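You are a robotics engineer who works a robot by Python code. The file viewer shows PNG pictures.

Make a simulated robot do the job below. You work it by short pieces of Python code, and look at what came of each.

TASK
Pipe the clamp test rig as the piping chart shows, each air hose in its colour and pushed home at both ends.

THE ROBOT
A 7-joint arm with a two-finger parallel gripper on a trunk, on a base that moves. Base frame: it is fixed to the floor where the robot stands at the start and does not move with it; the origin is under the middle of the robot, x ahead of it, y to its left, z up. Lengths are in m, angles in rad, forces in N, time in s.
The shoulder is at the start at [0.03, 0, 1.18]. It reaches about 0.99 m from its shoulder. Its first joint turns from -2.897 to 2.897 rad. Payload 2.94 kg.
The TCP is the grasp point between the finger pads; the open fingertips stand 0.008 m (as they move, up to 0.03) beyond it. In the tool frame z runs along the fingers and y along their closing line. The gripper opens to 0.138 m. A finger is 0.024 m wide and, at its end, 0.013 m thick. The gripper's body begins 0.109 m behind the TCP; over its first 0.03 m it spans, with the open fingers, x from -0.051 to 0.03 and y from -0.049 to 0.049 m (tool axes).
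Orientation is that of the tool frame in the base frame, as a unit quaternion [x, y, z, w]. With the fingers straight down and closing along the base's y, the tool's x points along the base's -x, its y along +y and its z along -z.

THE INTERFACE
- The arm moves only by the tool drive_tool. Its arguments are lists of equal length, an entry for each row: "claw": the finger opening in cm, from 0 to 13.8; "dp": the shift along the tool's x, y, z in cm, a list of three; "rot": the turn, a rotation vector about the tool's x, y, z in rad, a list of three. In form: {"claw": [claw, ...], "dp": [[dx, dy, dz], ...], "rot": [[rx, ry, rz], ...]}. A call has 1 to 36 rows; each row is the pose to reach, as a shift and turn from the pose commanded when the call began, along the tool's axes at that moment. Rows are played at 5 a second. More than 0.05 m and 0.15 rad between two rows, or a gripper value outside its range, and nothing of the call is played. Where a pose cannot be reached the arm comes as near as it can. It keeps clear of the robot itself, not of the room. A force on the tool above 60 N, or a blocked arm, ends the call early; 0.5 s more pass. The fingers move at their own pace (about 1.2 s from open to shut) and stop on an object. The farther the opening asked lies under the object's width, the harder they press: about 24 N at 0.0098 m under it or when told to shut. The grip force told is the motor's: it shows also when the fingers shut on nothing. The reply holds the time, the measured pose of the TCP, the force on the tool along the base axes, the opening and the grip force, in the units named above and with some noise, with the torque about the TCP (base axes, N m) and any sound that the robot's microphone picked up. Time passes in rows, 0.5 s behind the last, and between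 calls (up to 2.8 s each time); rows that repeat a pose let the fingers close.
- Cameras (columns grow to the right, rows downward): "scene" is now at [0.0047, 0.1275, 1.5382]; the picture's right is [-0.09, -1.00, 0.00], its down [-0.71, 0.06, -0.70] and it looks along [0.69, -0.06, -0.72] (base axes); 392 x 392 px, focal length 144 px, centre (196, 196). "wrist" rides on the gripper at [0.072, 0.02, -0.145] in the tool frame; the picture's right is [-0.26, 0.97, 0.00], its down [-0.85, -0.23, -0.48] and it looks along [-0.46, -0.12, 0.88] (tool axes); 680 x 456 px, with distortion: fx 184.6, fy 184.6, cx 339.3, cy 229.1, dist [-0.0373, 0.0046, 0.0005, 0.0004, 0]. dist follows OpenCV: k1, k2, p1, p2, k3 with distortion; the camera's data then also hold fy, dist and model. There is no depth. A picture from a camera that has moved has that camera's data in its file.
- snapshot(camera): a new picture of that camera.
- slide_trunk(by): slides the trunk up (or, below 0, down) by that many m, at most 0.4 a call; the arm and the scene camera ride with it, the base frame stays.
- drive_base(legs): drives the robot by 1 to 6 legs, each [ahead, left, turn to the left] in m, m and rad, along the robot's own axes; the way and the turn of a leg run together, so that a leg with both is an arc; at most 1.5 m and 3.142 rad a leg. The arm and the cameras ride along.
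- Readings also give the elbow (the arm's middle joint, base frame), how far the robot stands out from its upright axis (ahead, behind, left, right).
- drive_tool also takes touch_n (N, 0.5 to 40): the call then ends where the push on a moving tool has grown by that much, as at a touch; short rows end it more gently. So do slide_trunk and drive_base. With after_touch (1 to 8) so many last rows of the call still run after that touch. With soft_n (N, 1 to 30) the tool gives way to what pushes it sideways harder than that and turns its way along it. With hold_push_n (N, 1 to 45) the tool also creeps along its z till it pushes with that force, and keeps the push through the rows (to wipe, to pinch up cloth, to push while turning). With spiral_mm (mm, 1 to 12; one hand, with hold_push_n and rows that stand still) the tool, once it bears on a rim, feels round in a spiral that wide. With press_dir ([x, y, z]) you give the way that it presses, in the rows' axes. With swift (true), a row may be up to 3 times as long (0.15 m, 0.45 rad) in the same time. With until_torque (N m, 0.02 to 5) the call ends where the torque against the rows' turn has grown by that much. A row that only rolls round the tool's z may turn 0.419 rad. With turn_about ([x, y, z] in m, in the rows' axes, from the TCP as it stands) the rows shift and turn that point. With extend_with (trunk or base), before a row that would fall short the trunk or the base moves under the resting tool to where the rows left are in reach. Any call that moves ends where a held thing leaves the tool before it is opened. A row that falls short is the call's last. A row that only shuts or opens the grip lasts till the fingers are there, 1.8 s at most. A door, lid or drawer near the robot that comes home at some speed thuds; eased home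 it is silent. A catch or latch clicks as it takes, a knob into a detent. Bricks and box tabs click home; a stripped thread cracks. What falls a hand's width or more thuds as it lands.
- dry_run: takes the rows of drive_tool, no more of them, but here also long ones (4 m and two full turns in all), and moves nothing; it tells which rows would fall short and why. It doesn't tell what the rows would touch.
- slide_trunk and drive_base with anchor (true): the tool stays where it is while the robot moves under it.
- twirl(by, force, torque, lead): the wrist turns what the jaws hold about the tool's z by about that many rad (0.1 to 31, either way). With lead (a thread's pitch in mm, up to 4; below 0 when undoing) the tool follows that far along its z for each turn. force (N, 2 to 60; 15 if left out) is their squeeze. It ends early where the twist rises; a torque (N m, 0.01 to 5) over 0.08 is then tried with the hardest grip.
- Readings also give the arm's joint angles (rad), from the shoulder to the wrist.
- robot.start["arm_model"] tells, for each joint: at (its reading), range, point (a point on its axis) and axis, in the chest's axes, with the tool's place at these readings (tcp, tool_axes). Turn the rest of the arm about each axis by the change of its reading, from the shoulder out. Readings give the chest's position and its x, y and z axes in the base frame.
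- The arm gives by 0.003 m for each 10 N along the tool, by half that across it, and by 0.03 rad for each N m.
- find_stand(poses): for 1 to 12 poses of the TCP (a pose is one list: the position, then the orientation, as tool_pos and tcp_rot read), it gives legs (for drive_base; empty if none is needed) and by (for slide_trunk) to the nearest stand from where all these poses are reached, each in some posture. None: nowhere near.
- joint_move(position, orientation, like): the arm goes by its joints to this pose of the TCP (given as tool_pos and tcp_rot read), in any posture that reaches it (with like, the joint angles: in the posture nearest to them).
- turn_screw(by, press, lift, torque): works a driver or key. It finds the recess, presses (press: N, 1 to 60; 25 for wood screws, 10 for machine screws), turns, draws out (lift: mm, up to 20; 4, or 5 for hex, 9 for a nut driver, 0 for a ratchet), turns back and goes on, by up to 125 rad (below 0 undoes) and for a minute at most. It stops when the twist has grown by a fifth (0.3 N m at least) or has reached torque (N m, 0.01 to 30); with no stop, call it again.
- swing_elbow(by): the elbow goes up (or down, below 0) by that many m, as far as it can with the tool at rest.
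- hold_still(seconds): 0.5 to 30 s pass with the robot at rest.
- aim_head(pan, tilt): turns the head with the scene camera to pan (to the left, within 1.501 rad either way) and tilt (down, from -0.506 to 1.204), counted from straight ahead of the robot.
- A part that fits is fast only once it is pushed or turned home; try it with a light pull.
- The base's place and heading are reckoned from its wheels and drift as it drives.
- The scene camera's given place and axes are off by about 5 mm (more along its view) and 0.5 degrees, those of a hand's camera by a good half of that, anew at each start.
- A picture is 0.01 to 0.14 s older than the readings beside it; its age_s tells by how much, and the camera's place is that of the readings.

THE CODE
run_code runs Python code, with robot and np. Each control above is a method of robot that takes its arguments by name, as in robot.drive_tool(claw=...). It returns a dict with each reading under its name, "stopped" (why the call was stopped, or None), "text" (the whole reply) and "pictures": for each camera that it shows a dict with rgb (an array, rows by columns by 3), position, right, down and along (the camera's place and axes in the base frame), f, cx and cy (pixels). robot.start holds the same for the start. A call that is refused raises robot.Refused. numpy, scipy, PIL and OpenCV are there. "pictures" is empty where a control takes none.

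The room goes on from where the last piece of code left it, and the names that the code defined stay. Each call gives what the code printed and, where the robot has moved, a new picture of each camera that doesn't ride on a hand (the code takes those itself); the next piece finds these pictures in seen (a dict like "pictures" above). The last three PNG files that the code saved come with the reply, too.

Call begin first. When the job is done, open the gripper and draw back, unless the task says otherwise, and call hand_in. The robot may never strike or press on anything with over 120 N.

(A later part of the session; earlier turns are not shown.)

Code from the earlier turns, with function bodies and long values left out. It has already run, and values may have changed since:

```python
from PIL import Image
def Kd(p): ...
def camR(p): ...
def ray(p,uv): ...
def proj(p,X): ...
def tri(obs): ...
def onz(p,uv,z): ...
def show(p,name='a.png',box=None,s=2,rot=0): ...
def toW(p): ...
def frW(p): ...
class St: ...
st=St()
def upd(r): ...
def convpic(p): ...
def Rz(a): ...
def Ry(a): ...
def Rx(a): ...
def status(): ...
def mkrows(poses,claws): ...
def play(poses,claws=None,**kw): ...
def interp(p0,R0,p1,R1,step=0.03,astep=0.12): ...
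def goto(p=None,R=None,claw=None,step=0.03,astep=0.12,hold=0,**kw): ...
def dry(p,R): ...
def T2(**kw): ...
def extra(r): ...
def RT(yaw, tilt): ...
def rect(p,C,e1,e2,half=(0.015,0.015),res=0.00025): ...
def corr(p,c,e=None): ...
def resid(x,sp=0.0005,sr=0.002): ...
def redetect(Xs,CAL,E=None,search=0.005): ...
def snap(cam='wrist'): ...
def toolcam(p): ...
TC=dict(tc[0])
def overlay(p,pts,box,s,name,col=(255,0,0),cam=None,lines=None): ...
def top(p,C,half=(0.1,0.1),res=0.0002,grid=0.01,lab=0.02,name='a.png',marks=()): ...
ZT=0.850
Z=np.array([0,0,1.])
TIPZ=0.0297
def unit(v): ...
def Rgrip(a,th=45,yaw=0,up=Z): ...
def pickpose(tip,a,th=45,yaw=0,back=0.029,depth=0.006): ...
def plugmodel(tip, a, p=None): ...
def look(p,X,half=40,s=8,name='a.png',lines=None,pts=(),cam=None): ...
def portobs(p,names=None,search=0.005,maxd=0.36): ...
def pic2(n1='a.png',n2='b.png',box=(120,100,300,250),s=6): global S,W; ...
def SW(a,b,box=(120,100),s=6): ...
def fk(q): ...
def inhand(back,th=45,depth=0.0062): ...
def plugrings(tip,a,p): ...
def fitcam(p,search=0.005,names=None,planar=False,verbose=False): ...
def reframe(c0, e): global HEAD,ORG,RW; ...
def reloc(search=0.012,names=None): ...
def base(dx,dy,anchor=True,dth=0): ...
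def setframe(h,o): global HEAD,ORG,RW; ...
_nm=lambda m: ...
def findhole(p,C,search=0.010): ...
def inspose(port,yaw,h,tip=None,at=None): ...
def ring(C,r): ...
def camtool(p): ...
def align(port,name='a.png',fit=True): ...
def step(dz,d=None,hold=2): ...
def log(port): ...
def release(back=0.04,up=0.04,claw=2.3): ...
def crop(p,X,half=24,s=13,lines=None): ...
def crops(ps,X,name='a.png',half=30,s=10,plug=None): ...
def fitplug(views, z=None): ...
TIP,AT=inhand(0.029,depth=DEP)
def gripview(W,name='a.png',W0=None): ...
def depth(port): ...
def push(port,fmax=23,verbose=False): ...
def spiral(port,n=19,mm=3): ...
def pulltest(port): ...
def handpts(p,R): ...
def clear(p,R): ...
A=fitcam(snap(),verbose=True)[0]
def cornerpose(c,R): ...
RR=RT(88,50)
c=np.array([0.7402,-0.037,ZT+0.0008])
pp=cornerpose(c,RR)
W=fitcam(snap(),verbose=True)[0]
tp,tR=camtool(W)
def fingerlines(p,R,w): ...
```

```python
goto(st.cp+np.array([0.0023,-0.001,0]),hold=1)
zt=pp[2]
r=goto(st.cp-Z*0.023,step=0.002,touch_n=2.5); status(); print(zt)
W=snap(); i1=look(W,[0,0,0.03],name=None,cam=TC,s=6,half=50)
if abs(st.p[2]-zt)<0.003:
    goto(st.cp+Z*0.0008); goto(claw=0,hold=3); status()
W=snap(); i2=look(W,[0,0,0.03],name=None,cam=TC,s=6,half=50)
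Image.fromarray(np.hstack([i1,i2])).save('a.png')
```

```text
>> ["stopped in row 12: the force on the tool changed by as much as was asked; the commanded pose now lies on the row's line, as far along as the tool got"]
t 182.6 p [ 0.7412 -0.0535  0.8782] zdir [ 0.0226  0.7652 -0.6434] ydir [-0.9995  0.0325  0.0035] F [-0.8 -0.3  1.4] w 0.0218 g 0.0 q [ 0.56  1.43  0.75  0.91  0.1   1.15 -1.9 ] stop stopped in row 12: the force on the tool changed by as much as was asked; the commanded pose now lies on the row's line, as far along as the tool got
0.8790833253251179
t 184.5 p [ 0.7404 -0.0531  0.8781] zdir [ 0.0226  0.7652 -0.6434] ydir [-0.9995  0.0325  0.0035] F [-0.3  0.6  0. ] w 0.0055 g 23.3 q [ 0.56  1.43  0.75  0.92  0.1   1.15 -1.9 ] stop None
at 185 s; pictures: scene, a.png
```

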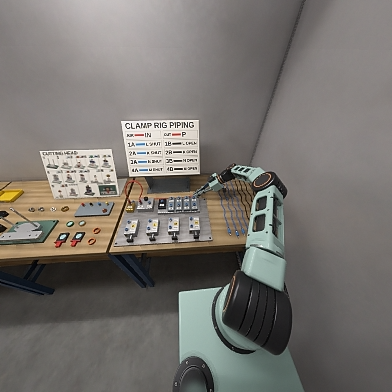

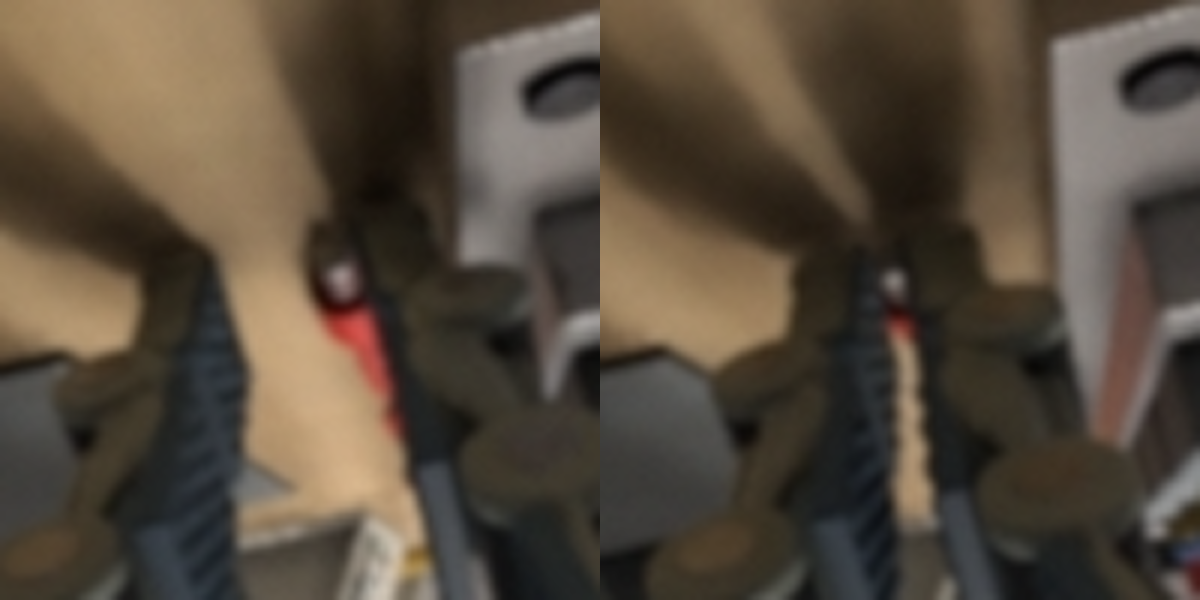

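```python
def cp_(c,R): return cornerpose(c,R)
way=[([0.745,-0.06,0.865],RT(88,50)),([0.745,-0.13,0.875],RT(88,50)),([0.71,-0.175,0.88],RT(65,50)),([0.64,-0.17,0.88],RT(35,50)),([0.57,-0.155,0.875],RT(12,50))]
for c,R in way: print(clear(cp_(c,R),R))
for c,R in way:
    r=goto(cp_(c,R),R,step=0.015); status()
    if r['stopped']: break
pic2(box=(110,100,290,250))
```

```text
{'chart': np.float64(0.061), 'wall': np.float64(0.133), 'reach': np.float64(0.672)}
{'chart': np.float64(0.123), 'wall': np.float64(0.063), 'reach': np.float64(0.693)}
{'chart': np.float64(0.158), 'wall': np.float64(0.034), 'reach': np.float64(0.594)}
{'chart': np.float64(0.19), 'wall': np.float64(0.112), 'reach': np.float64(0.42)}
{'chart': np.float64(0.234), 'wall': np.float64(0.204), 'reach': np.float64(0.29)}
  >> ['stopped in row 2: the held thing left the tool; the commanded pose is now the measured one']
  off by 0.0007 0.007 stopped in row 2: the held thing left the tool; the commanded pose is now the measured one
t 185.9 p [ 0.7439 -0.0749  0.8935] zdir [ 0.0304  0.764  -0.6445] ydir [-0.9994  0.0342 -0.0066] F [-0.7 -1.3 -0.2] w 0.0001 g 19.6 q [ 0.57  1.42  0.75  0.88  0.1   1.2  -1.9 ] stop stopped in row 2: the held thing left the tool; the commanded pose is now the measured one
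at 186 s; pictures: scene, a.png, b.png
```

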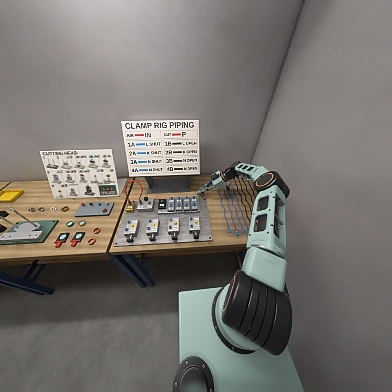

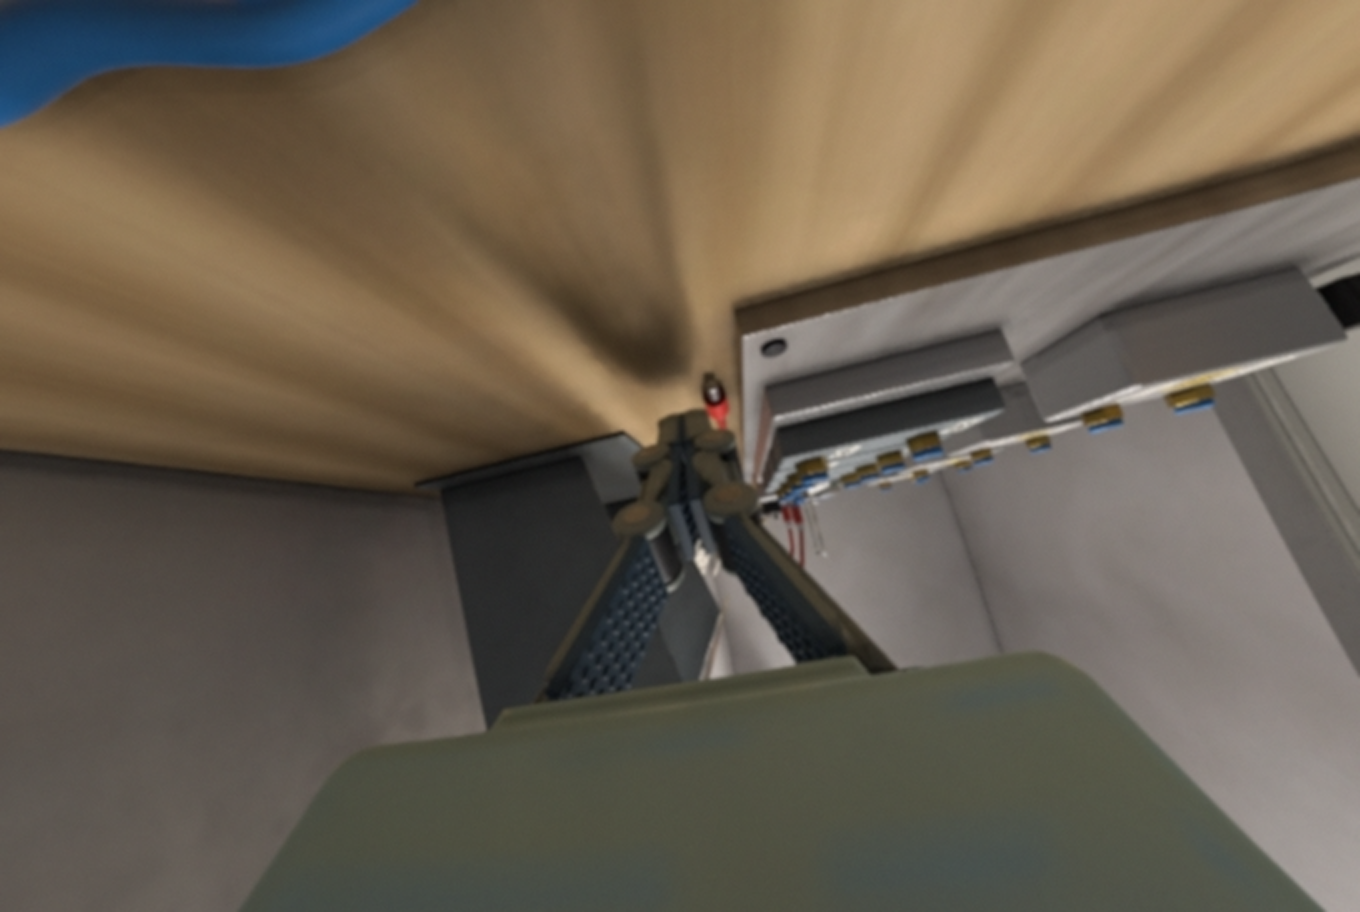

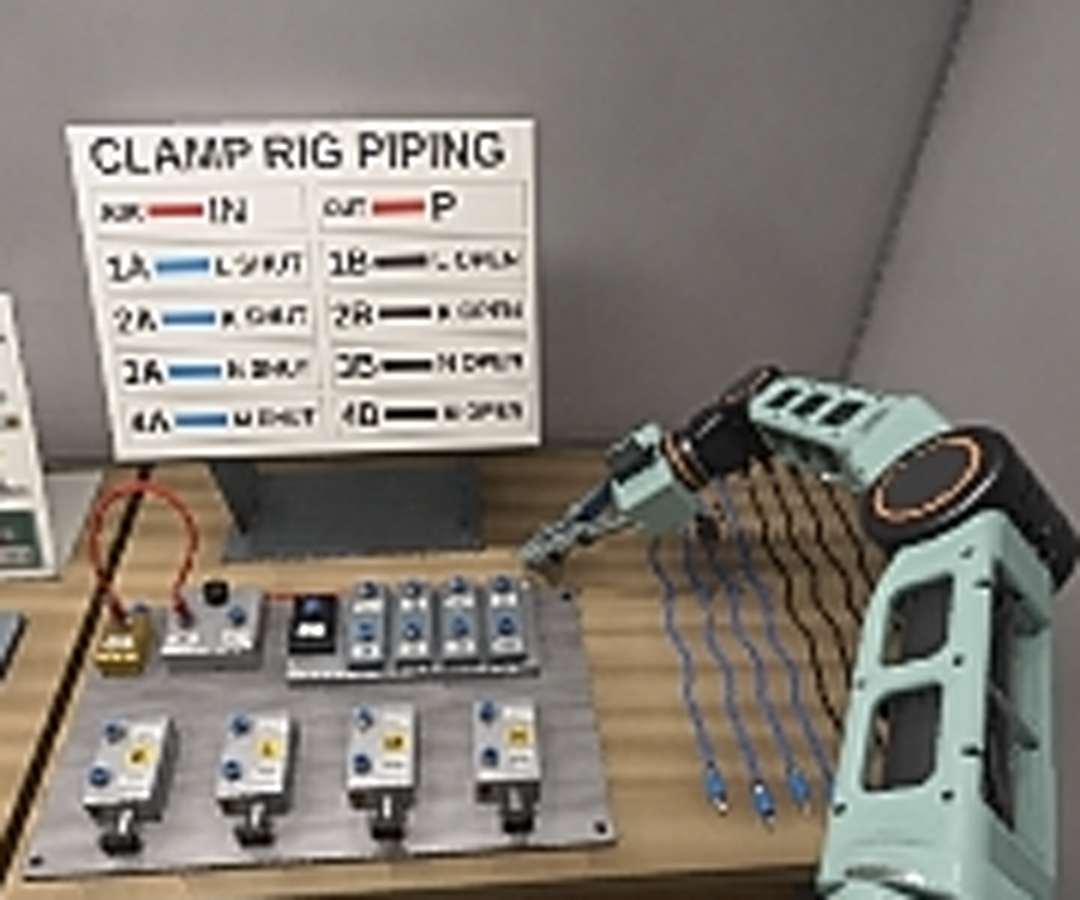

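```python
goto([0.735,-0.06,0.93],RT(88,30),claw=2.4,hold=3); status(); A=fitcam(snap(),verbose=True)[0]
top(A,[0.725,-0.03,0.8575],half=(0.08,0.05),res=0.00016,name='b.png'); print(clear(st.cp,st.cR))
```

```text
t 187.2 p [ 0.735  -0.0582  0.9297] zdir [ 0.0137  0.4975 -0.8674] ydir [-0.9992  0.0388  0.0065] F [ 0.2 -0.   0.6] w 0.0241 g 0.1 q [ 0.45  1.13  0.61  1.12 -0.03  1.04 -1.66] stop None
fitcam 5 [ 0.1 -1.3 -0.3 -0.4 -1.7 -0.6] rms 0.12
{'chart': np.float64(0.005), 'wall': np.float64(0.221), 'reach': np.float64(0.637)}
at 187 s; pictures: scene, b.png
```

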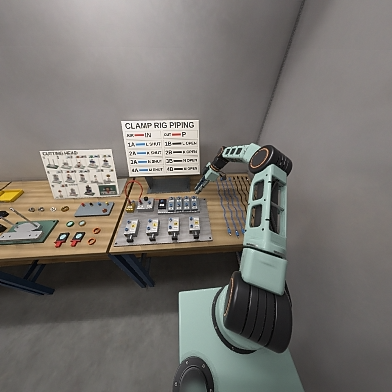

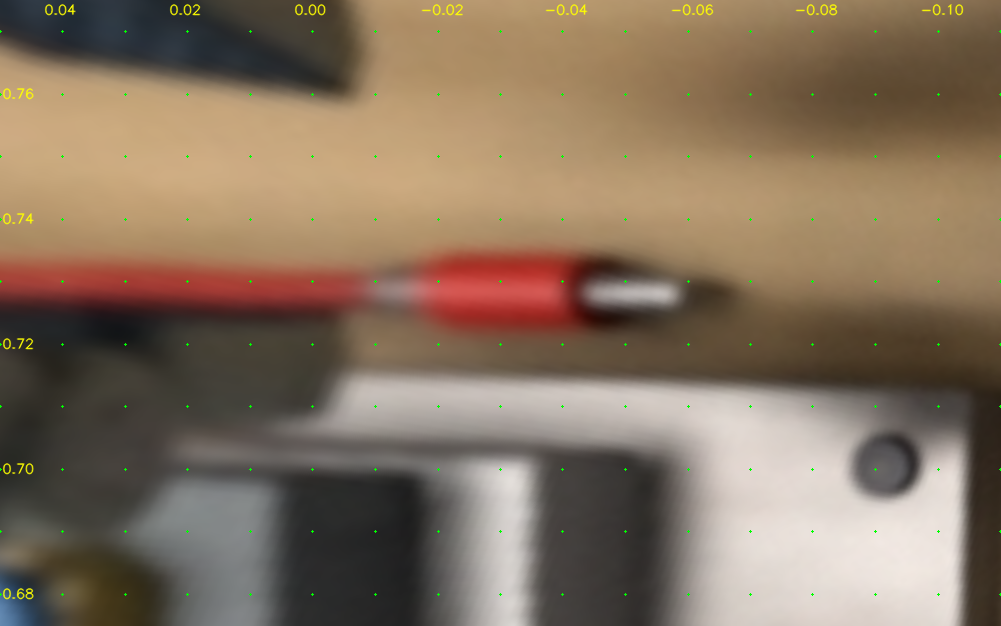

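```python
_goto0=goto
def goto(p=None,R=None,minclear=0.012,**kw):
    p=st.cp.copy() if p is None else np.array(p,float); R=st.cR.copy() if R is None else R
    c0=clear(st.cp,st.cR)
    for pi,Ri in interp(st.cp,st.cR,p,R,0.015,0.08):
        c=clear(pi,Ri)
        if c['chart']<min(minclear,c0['chart']-0.0005) or c['wall']<min(minclear,c0['wall']-0.0005): raise RuntimeError('clearance %s at %s'%(c,pi))
    return _goto0(p,R,**kw)
RR=RT(88,52); c=np.array([0.7315,-0.009,0.8595]); pp=cornerpose(c,RR); print(pp,clear(pp,RR),clear(pp+Z*0.015,RR))
goto([0.735,-0.075,0.915],RT(88,45),claw=0)
goto(pp+Z*0.012,RR,step=0.015,hold=2); status(); W=snap(); i1=look(W,[0,0,0.03],name=None,cam=TC,s=6,half=50)
r=goto(pp-Z*0.005,step=0.0015,touch_n=2); status(); W=snap(); i2=look(W,[0,0,0.03],name=None,cam=TC,s=6,half=50)
Image.fromarray(np.hstack([i1,i2])).save('a.png')
```

```text
[ 0.7309 -0.025   0.8872] {'chart': np.float64(0.021), 'wall': np.float64(0.177), 'reach': np.float64(0.651)} {'chart': np.float64(0.013), 'wall': np.float64(0.177), 'reach': np.float64(0.648)}
t 189.6 p [ 0.7322 -0.025   0.8987] zdir [ 0.0225  0.7878 -0.6156] ydir [-0.9994  0.0343  0.0074] F [-0.1 -0.7  0.1] w 0.0001 g 18.9 q [ 0.57  1.38  0.78  1.03  0.13  1.09 -1.88] stop None
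  >> ["stopped in row 12: the force on the tool changed by as much as was asked; the commanded pose now lies on the row's line, as far along as the tool got"]
t 192.8 p [ 0.7313 -0.0232  0.8831] zdir [ 0.0225  0.7878 -0.6156] ydir [-0.9994  0.0343  0.0074] F [-0.   1.4  1.4] w 0.0001 g 19.0 q [ 0.57  1.41  0.77  1.01  0.12  1.08 -1.9 ] stop stopped in row 12: the force on the tool changed by as much as was asked; the commanded pose now lies on the row's line, as far along as the tool got
at 193 s; pictures: scene, a.png
```

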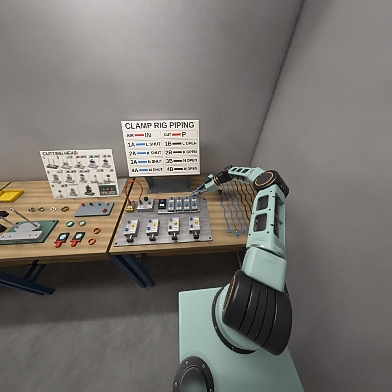

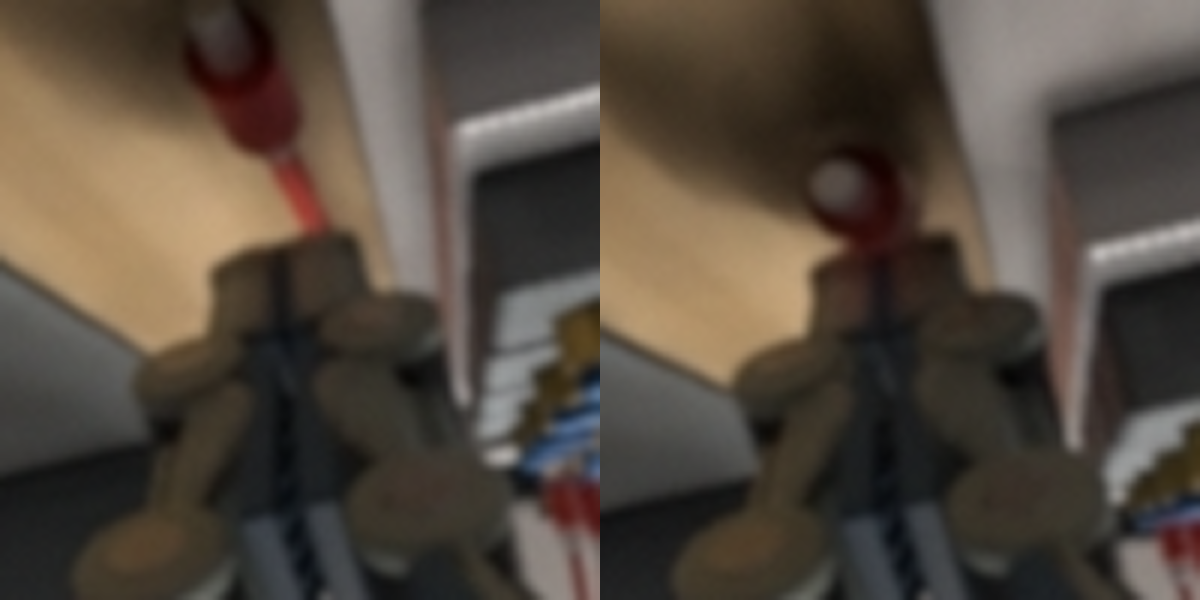

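```python
goto(st.cp+Z*0.0012)
r=goto(st.cp+np.array([0.0,-0.025,0]),step=0.004,touch_n=6); status(); W=snap(); i1=look(W,[0,0,0.03],name=None,cam=TC,s=6,half=50)
if not r['stopped']:
    r=goto(st.cp+np.array([0.004,-0.03,0]),step=0.004,touch_n=6); status()
W=snap(); i2=look(W,[0,0,0.03],name=None,cam=TC,s=6,half=50)
Image.fromarray(np.hstack([i1,i2])).save('a.png')
```

```text
t 195.1 p [ 0.7328 -0.0484  0.8838] zdir [ 0.0225  0.7878 -0.6156] ydir [-0.9994  0.0343  0.0074] F [-0.4  0.7  1.3] w 0.0001 g 19.2 q [ 0.59  1.42  0.76  0.97  0.12  1.13 -1.92] stop None
t 197.2 p [ 0.7357 -0.0793  0.8843] zdir [ 0.0238  0.7872 -0.6162] ydir [-0.9993  0.0357  0.0069] F [-0.3  0.2  1.3] w 0.0001 g 19.2 q [ 0.6   1.45  0.75  0.88  0.11  1.21 -1.93] stop None
at 197 s; pictures: scene, a.png
```

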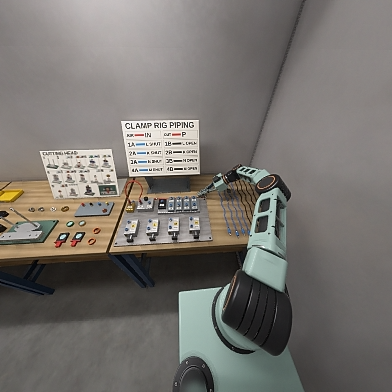

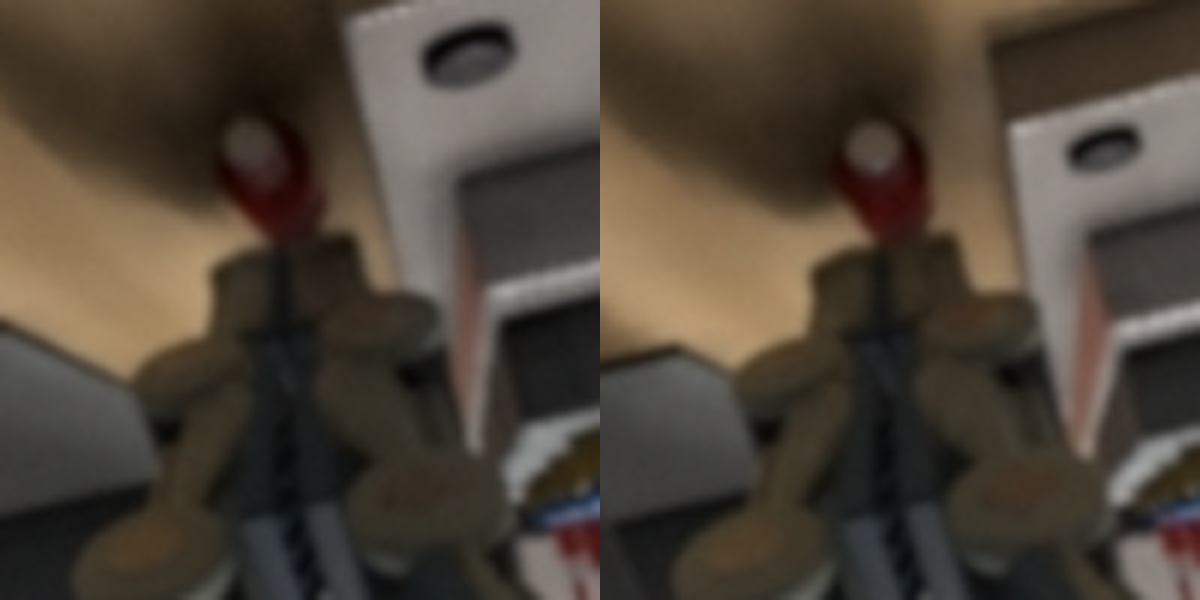

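```python
r=goto(st.cp+np.array([0.002,-0.042,0]),step=0.004,touch_n=6); status()
goto(st.cp+Z*0.03,step=0.01)
goto([0.72,-0.13,0.94],RT(80,28),claw=2.4,hold=3); status(); A=fitcam(snap(),verbose=True)[0]
top(A,[0.735,-0.13,0.8565],half=(0.08,0.05),res=0.00016,name='b.png'); print(clear(st.cp,st.cR))
```

```text
t 199.9 p [ 0.7376 -0.1204  0.8835] zdir [ 0.0225  0.7878 -0.6156] ydir [-0.9994  0.0343  0.0074] F [0.4 0.5 0.6] w 0.0001 g 19.6 q [ 0.61  1.49  0.74  0.74  0.1   1.33 -1.96] stop None
t 202.5 p [ 0.7206 -0.1302  0.9383] zdir [ 0.0903  0.4586 -0.884 ] ydir [-0.9838  0.1789 -0.0077] F [-0.3 -0.4  0.3] w 0.0239 g 0.2 q [ 0.58  1.04  0.58  1.25 -0.01  0.96 -1.64] stop None
fitcam 5 [-0.4 -0.2  0.   0.  -0.8 -0.1] rms 0.12
{'chart': np.float64(0.073), 'wall': np.float64(0.162), 'reach': np.float64(0.617)}
at 203 s; pictures: scene, b.png
```

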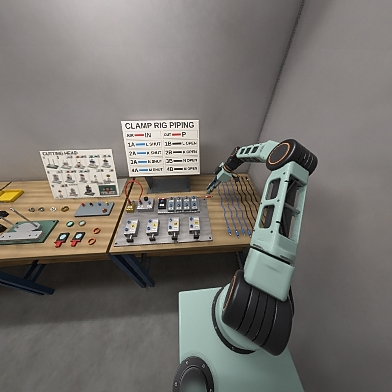

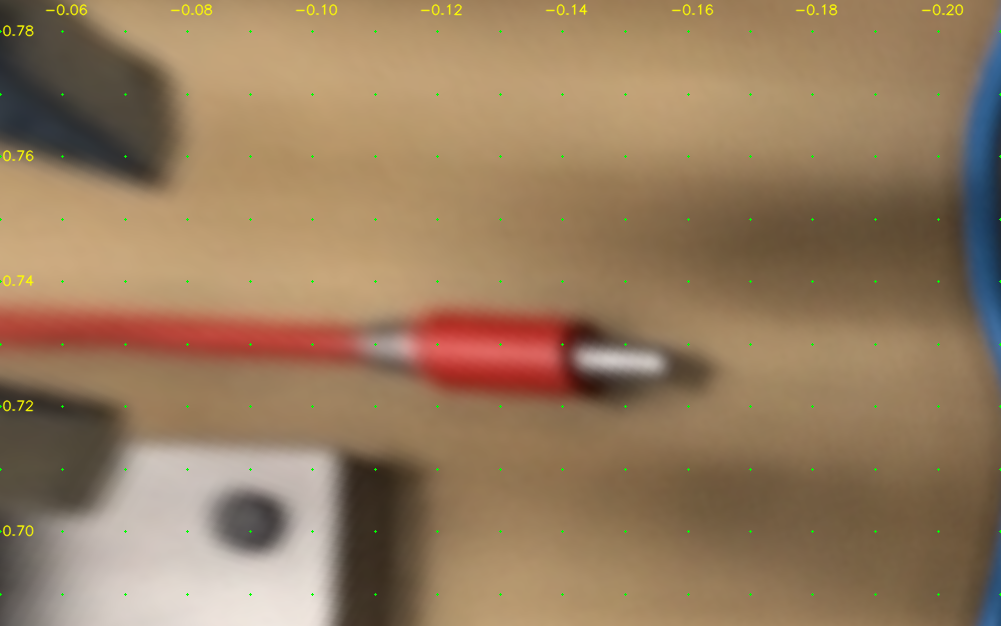

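```python
def descend(pp,RR,start=0.008,touch=2.5,lift=0.0007):
    goto(pp+Z*start,RR,step=0.012,hold=1)
    r=goto(pp-Z*0.004,RR,step=0.0015,touch_n=touch)
    dz=st.p[2]-pp[2]; print('touch' if r['stopped'] else 'NO touch','dz',round(dz,4))
    if r['stopped']:
        st.cp=np.array([pp[0],pp[1],st.cp[2]]); st.cR=RR.copy()
    goto(st.cp+Z*lift)
    return dz
RR=RT(86.5,35); pp=cornerpose([0.7288,-0.131,ZT],RR); print(clear(pp,RR))
dz=descend(pp,RR)
if abs(dz)<0.003:
    goto(claw=0,hold=3); status()
    W=snap(); look(W,[0,0,0.03],cam=TC,s=6,half=50)
    way=[([0.729,-0.14,0.872],RT(86,35)),([0.70,-0.17,0.88],RT(60,35)),([0.64,-0.165,0.88],RT(30,35)),([0.56,-0.15,0.875],RT(8,35))]
    for c,R in way:
        r=goto(cp_(c,R),R,step=0.015); status()
        if r['stopped']: break
    W=snap(); show(W,'b.png')
```

```text
{'chart': np.float64(0.09), 'wall': np.float64(0.122), 'reach': np.float64(0.652)}
  >> ["stopped in row 8: the force on the tool changed by as much as was asked; the commanded pose now lies on the row's line, as far along as the tool got"]
touch dz -0.0006
t 207.8 p [ 0.7283 -0.1389  0.8816] zdir [ 0.0348  0.5719 -0.8196] ydir [-0.9982  0.0599 -0.0005] F [-0.1 -1.   0.5] w 0.0131 g 23.9 q [ 0.6   1.28  0.63  1.02 -0.01  1.1  -1.83] stop None
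t 208.7 p [ 0.7287 -0.1481  0.9034] zdir [ 0.0409  0.5694 -0.821 ] ydir [-0.9976  0.0696 -0.0014] F [-0.7 -0.6 -0.6] w 0.0131 g 23.4 q [ 0.61  1.24  0.63  1.02 -0.01  1.12 -1.82] stop None
t 209.9 p [ 0.6974 -0.1775  0.9117] zdir [ 0.2889  0.4984 -0.8174] ydir [-0.8665  0.4992 -0.002 ] F [-0.5  0.8  1. ] w 0.0131 g 23.8 q [ 0.81  1.02  0.63  1.52  0.14  0.66 -1.62] stop None
t 211.3 p [ 0.6341 -0.1688  0.9113] zdir [ 0.5008  0.2838 -0.8177] ydir [-0.4987  0.8668 -0.0046] F [ 0.2  0.1 -0.8] w 0.0131 g 23.7 q [ 0.94  0.83  0.7   2.05  0.37  0.05 -1.39] stop None
t 212.9 p [ 0.5526 -0.1494  0.907 ] zdir [ 0.5736  0.0814 -0.8151] ydir [-0.1405  0.9901  0.0001] F [-0.5  0.5  0.4] w 0.0131 g 24.0 q [ 1.06  0.82  0.88  2.43  0.5  -0.48 -1.19] stop None
at 213 s; pictures: scene, a.png, b.png
```

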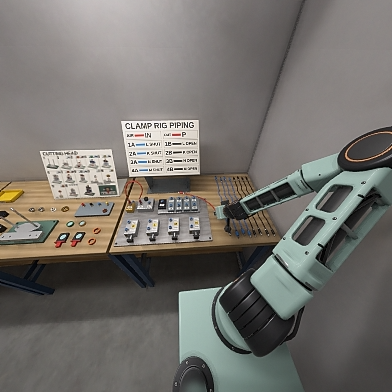

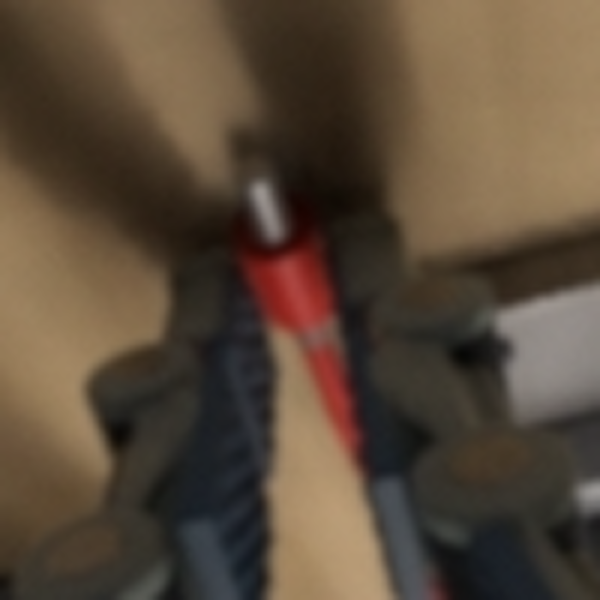

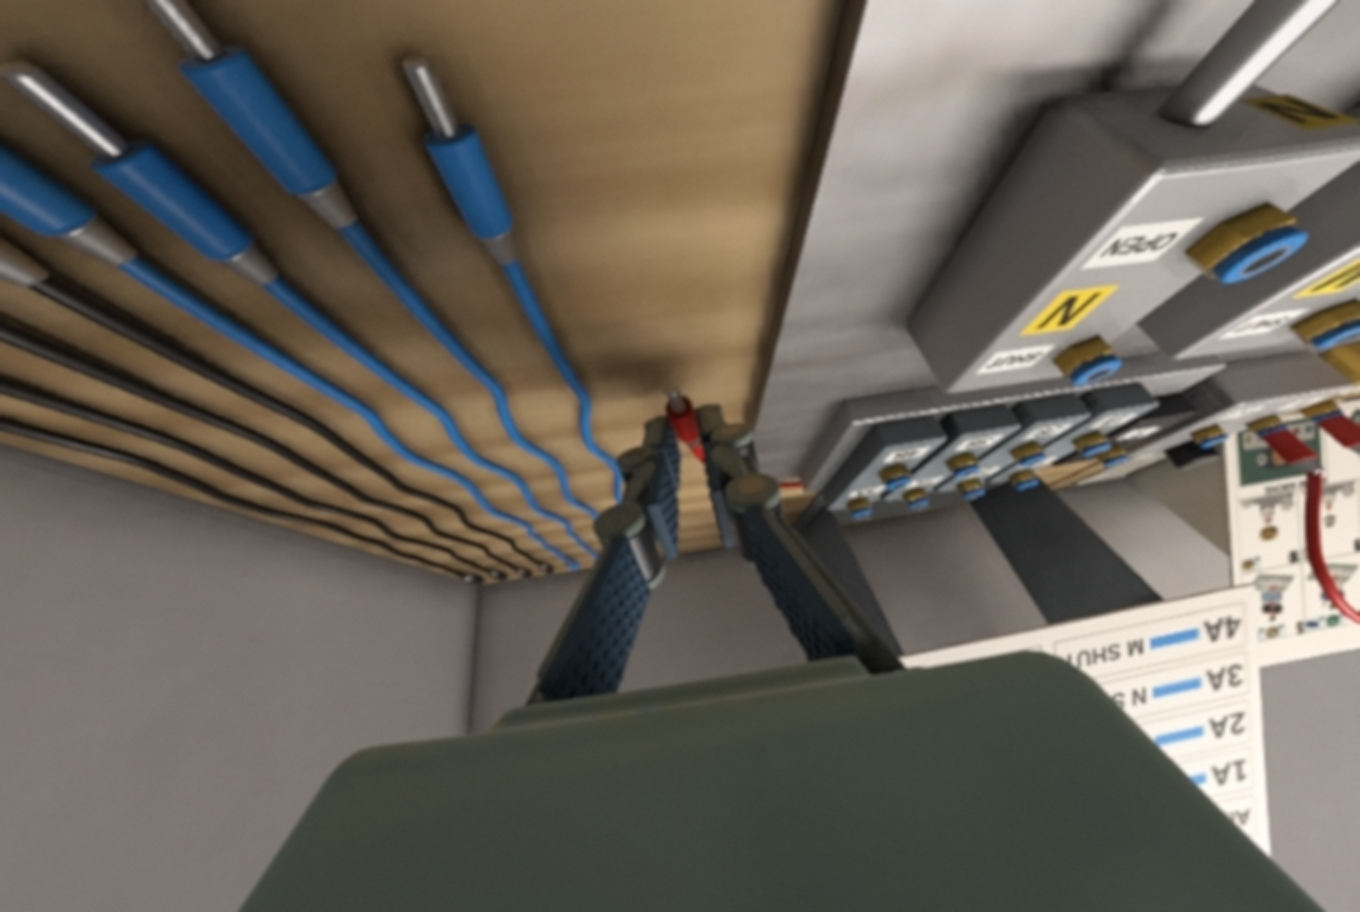

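```python
def status():
    print('t',st.r['t'],'p',st.p,'F',st.F.round(1),'w',st.w,'q',st.q.round(2),'elb',toW(st.r['elbow']).round(2),'STOP' if st.r['stopped'] else '')
R=RT(12,35); goto(cp_([0.545,-0.145,0.858],R),R,step=0.012)
r=goto(st.cp-Z*0.01,step=0.0015,touch_n=2); status()
goto(claw=2.4,hold=2); goto(st.cp+Z*0.04,step=0.012); status()
goto([0.58,-0.15,0.95],RT(10,-5),hold=3); status(); A=fitcam(snap(),verbose=True)[0]; show(A,'a.png')
top(A,[0.55,-0.145,0.8565],half=(0.08,0.05),res=0.00016,name='b.png');
```

```text
>> ["stopped in row 7: the force on the tool changed by as much as was asked; the commanded pose now lies on the row's line, as far along as the tool got"]
t 216.5 p [ 0.5386 -0.1452  0.881 ] F [-0.1  0.6  0.7] w 0.0131 q [ 1.08  0.9   0.84  2.45  0.39 -0.52 -1.22] elb [ 0.26 -0.35  1.39] STOP
t 218.7 p [ 0.5388 -0.1467  0.9218] F [-0.1 -0.  -0.2] w 0.0236 q [ 1.1   0.75  0.9   2.47  0.45 -0.4  -1.18] elb [ 0.24 -0.32  1.43] 
t 221.0 p [ 0.579  -0.1512  0.9513] F [0.4 0.  0.3] w 0.0236 q [-0.31  0.71 -0.55  1.75  0.41  0.9  -0.59] elb [ 0.35 -0.04  1.44] 
fitcam 8 [-0.2  0.4  0.1  0.2  0.7  0.3] rms 0.2
at 221 s; pictures: scene, a.png, b.png
```

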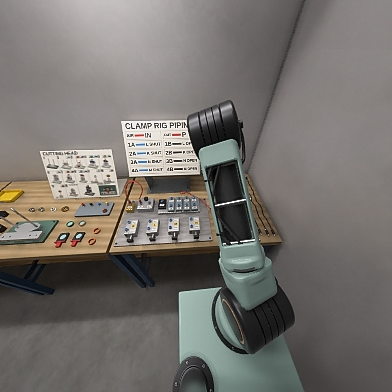

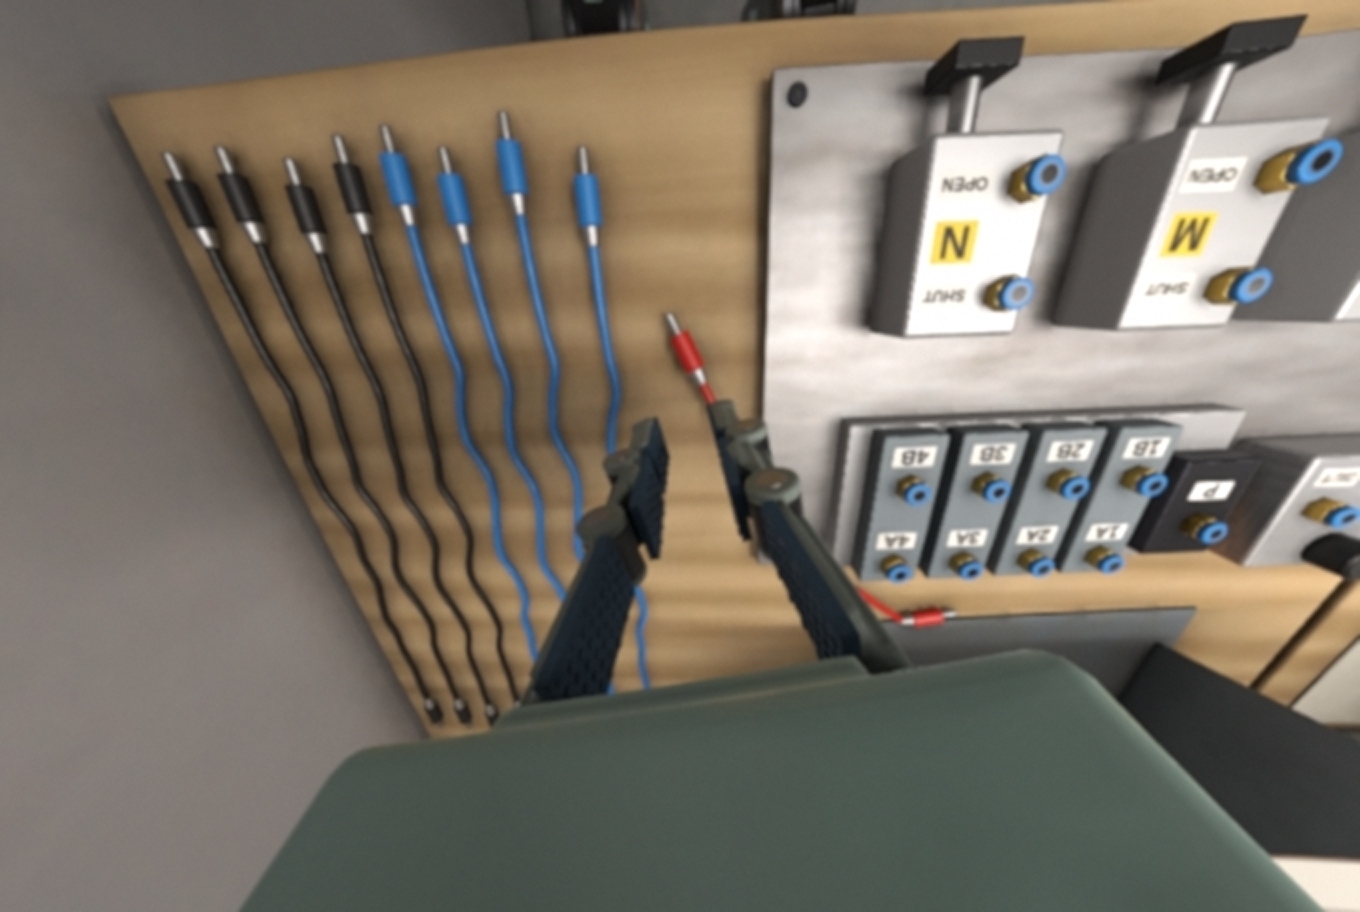

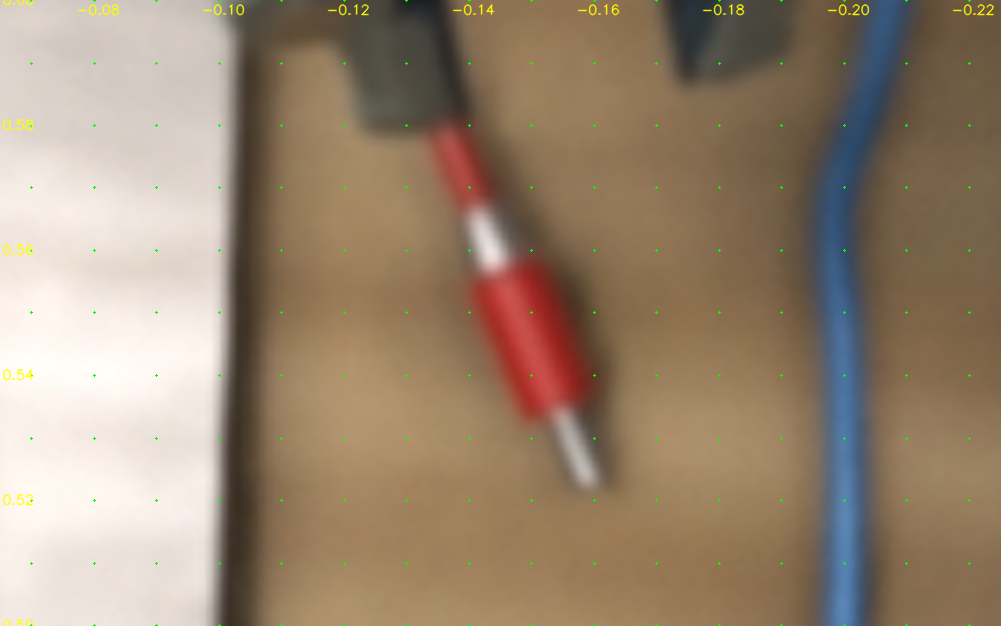

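```python
def pick(tip,a,yaw=0,th=45,claw=2.2,back=0.029,via=0.05,name='a.png',lift=0.02):
    global TIP,AT,W
    pp,RR=pickpose(tip,a,th=th,yaw=yaw,back=back,depth=0.0065)
    print('pick',pp,clear(pp,RR))
    goto(pp+Z*via,RR,claw=claw)
    dz=descend(pp,RR)
    W0=snap(); TIP,AT=inhand(back,th=th,depth=0.0061)
    if abs(dz)>0.0025:
        gripview(W0,name); status(); print('unexpected height'); return False
    goto(claw=0,hold=3); w=st.w
    r=goto(st.cp+Z*lift,step=0.008,hold=1); status(); W=snap(); gripview(W,name,W0=W0)
    return 0.0115<st.w<0.0138
tip=np.array([0.5222,-0.160,0.856]); a=unit([-0.93,-0.365,0])
print(pick(tip,a,yaw=-8))
```

```text
pick [ 0.5614 -0.1465  0.879 ] {'chart': np.float64(0.003), 'wall': np.float64(0.296), 'reach': np.float64(0.656)}
Traceback (most recent call last):
  File "code55", line 15, in <module>
    print(pick(tip,a,yaw=-8))
          ~~~~^^^^^^^^^^^^^^
  File "code55", line 6, in pick
    goto(pp+Z*via,RR,claw=claw)
    ~~~~^^^^^^^^^^^^^^^^^^^^^^^
  File "code50", line 8, in goto
    if c['chart']<min(minclear,c0['chart']-0.0005) or c['wall']<min(minclear,c0['wall']-0.0005): raise RuntimeError('clearance %s at %s'%(c,pi))
                                                                                                 ^^^^^^^^^^^^^^^^^^^^^^^^^^^^^^^^^^^^^^^^^^^^^^^
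RuntimeError: clearance {'chart': np.float64(0.004), 'wall': np.float64(0.296), 'reach': np.float64(0.65)} at [ 0.5614 -0.1465  0.929 ]
at 221 s; pictures: none, as the robot has not moved
```

```python
for th in(45,50,55):
  for yw in(0,-8,-15,-21):
    pp,RR=pickpose(tip,a,th=th,yaw=yw); print(th,yw,clear(pp,RR)['chart'],clear(pp+Z*0.05,RR)['chart'])
```

```text
45 0 0.001 0.002
45 -8 0.003 0.004
45 -15 0.01 0.008
45 -21 0.017 0.022
50 0 0.007 0.019
50 -8 0.008 0.021
50 -15 0.019 0.026
50 -21 0.03 0.041
55 0 0.03 0.042
55 -8 0.033 0.042
55 -15 0.035 0.046
55 -21 0.048 0.055
at 221 s; pictures: none, as the robot has not moved
```

```python
print(pick(tip,a,yaw=-10,th=52))
```

```text
pick [ 0.5578 -0.1477  0.8803] {'chart': np.float64(0.017), 'wall': np.float64(0.29), 'reach': np.float64(0.627)}
  >> ["stopped in row 8: the force on the tool changed by as much as was asked; the commanded pose now lies on the row's line, as far along as the tool got"]
touch dz -0.0006
t 228.6 p [ 0.5574 -0.1487  0.901 ] F [-0.2  0.7 -0.2] w 0.0133 q [-0.24  1.15 -0.5   1.2   0.25  1.52 -0.43] elb [ 0.44 -0.03  1.3 ] 
True
at 229 s; pictures: scene, a.png
```

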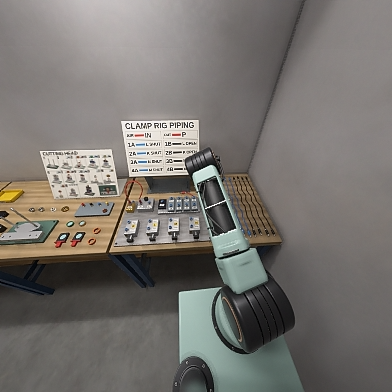

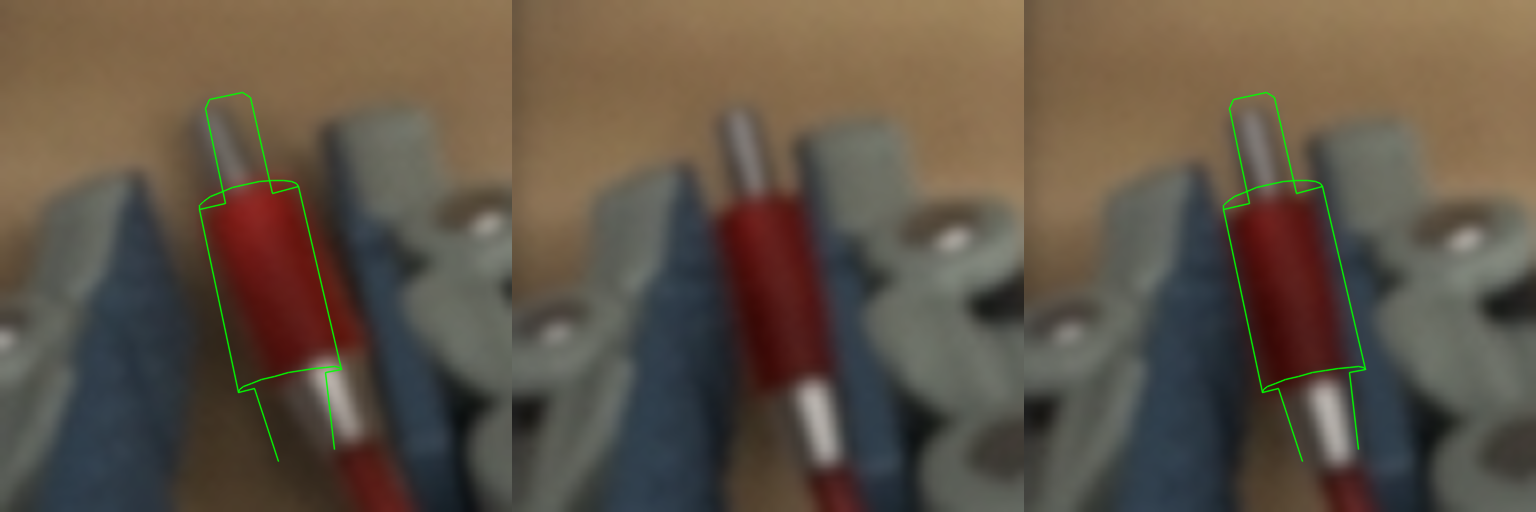

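```python
TIP,AT=inhand(0.0275,th=52,depth=0.0061)
goto([0.47,-0.17,0.96],RT(10,-20),step=0.02); status()
goto([0.50,-0.14,1.17],RT(15,20),step=0.02); status()
goto([0.52,0.0,1.17],RT(60,25),step=0.02); status()
goto([0.575,0.15,1.14],RT(90,32),step=0.02,hold=8); status(); pic2(box=(110,100,290,250))
```

```text
t 230.4 p [ 0.4695 -0.1708  0.9598] F [-0.5 -0.8  0.1] w 0.0133 q [-0.33  0.64 -0.57  1.91  0.24  1.02 -0.53] elb [ 0.33 -0.04  1.45] 
t 233.1 p [ 0.5004 -0.1421  1.1708] F [ 0.6 -0.2 -0.1] w 0.0133 q [-0.47 -0.17 -0.62  2.14  0.05  0.82 -0.44] elb [ 0.08 -0.13  1.54] 
t 235.1 p [ 0.519  -0.0008  1.1707] F [-0.1 -0.4 -0.5] w 0.0133 q [-0.65 -0.   -0.66  2.04  0.47  0.94 -1.3 ] elb [ 0.13 -0.1   1.54] 
t 238.7 p [0.576  0.1496 1.1407] F [ 0.6 -0.3 -0.2] w 0.0129 q [-0.62  0.41 -0.52  1.7   0.84  1.15 -1.81] elb [ 0.25 -0.01  1.5 ]
at 239 s; pictures: scene, a.png, b.png
```

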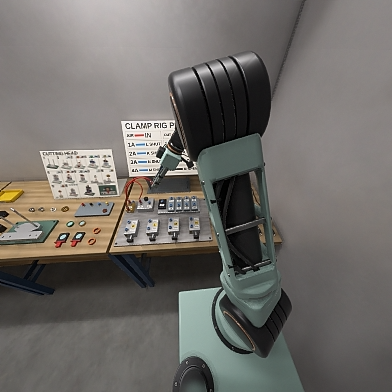

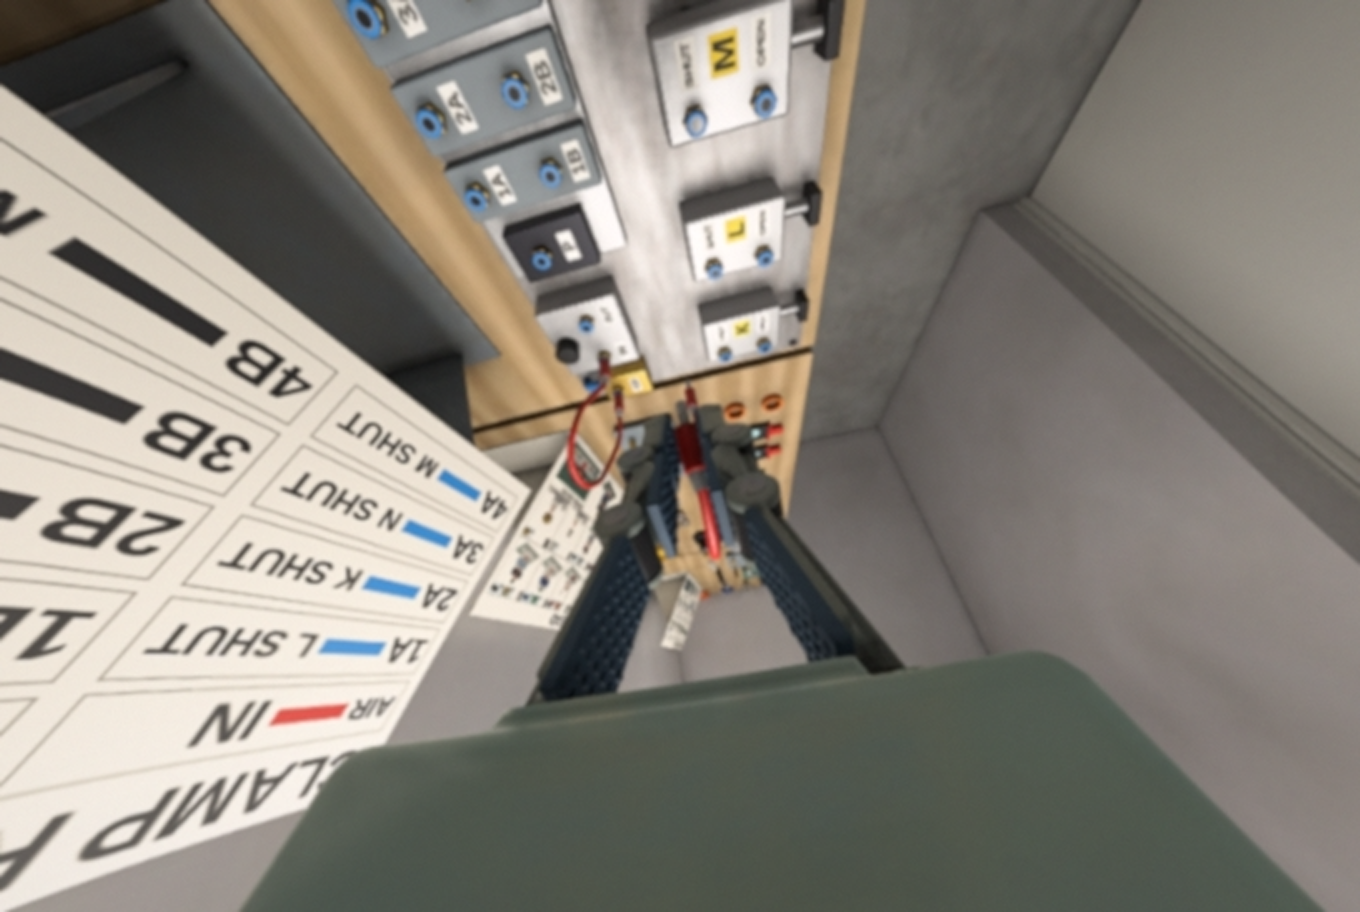

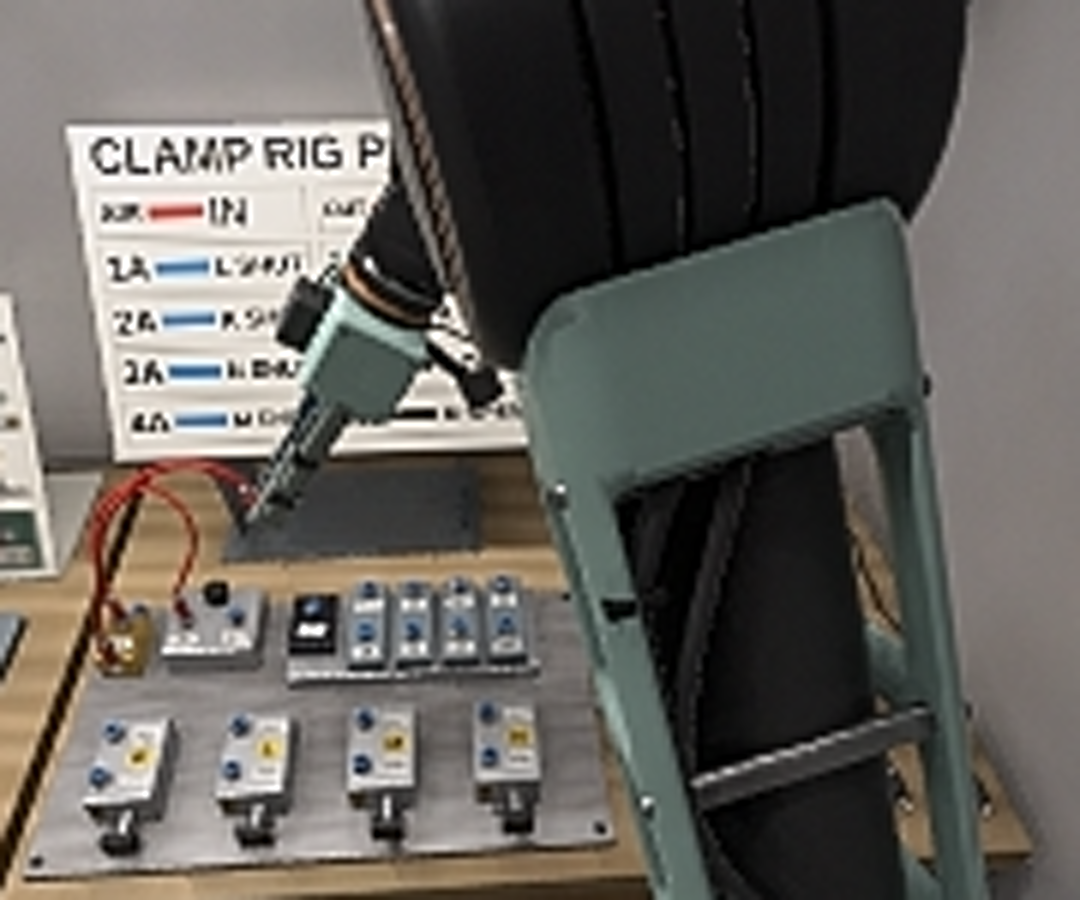

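```python
goto([0.602,0.160,1.10],RT(90,36),step=0.015,hold=4)
goto([0.605,0.160,1.01],RT(88,44),step=0.015,hold=2); status()
def approach(port,yaw,h=0.03,name='a.png',wide='b.png'):
    global W
    p_,R_=inspose(port,yaw,h); goto(p_,R_,step=0.02,hold=2); status(); W=snap()
    if wide: show(W,wide)
    p_,R_=inspose(port,yaw,0.005); goto(p_,R_,step=0.01,hold=3); status(); return align(port,name)
q,d=approach('P',35)
```

```text
t 242.6 p [0.6048 0.1585 1.01  ] F [-0.9 -0.1 -0.4] w 0.0129 q [-0.43  0.69 -0.39  1.77  1.26  1.07 -2.26] elb [ 0.34 -0.    1.44] 
t 244.7 p [0.6507 0.1536 0.9769] F [-0.1  0.4  0.3] w 0.0129 q [-0.67  0.65 -0.38  2.14  2.56  0.64 -2.63] elb [0.3  0.04 1.45] 
t 246.0 p [0.6506 0.1537 0.951 ] F [ 0.3 -0.2  0.1] w 0.0129 q [-0.72  0.74 -0.44  2.13  2.58  0.72 -2.61] elb [0.31 0.06 1.43] 
fitcam 8 [-0.9 -1.4 -0.5 -0.9 -0.5 -2.8] rms 0.13
tip-port: cam [-0.2 -2.1  5.4]  read [-0.8 -1.7  5.3]  cmd [0. 0. 5.] axis [-0.002  -0.0086 -1.    ]
at 246 s; pictures: scene, b.png, a.png
```

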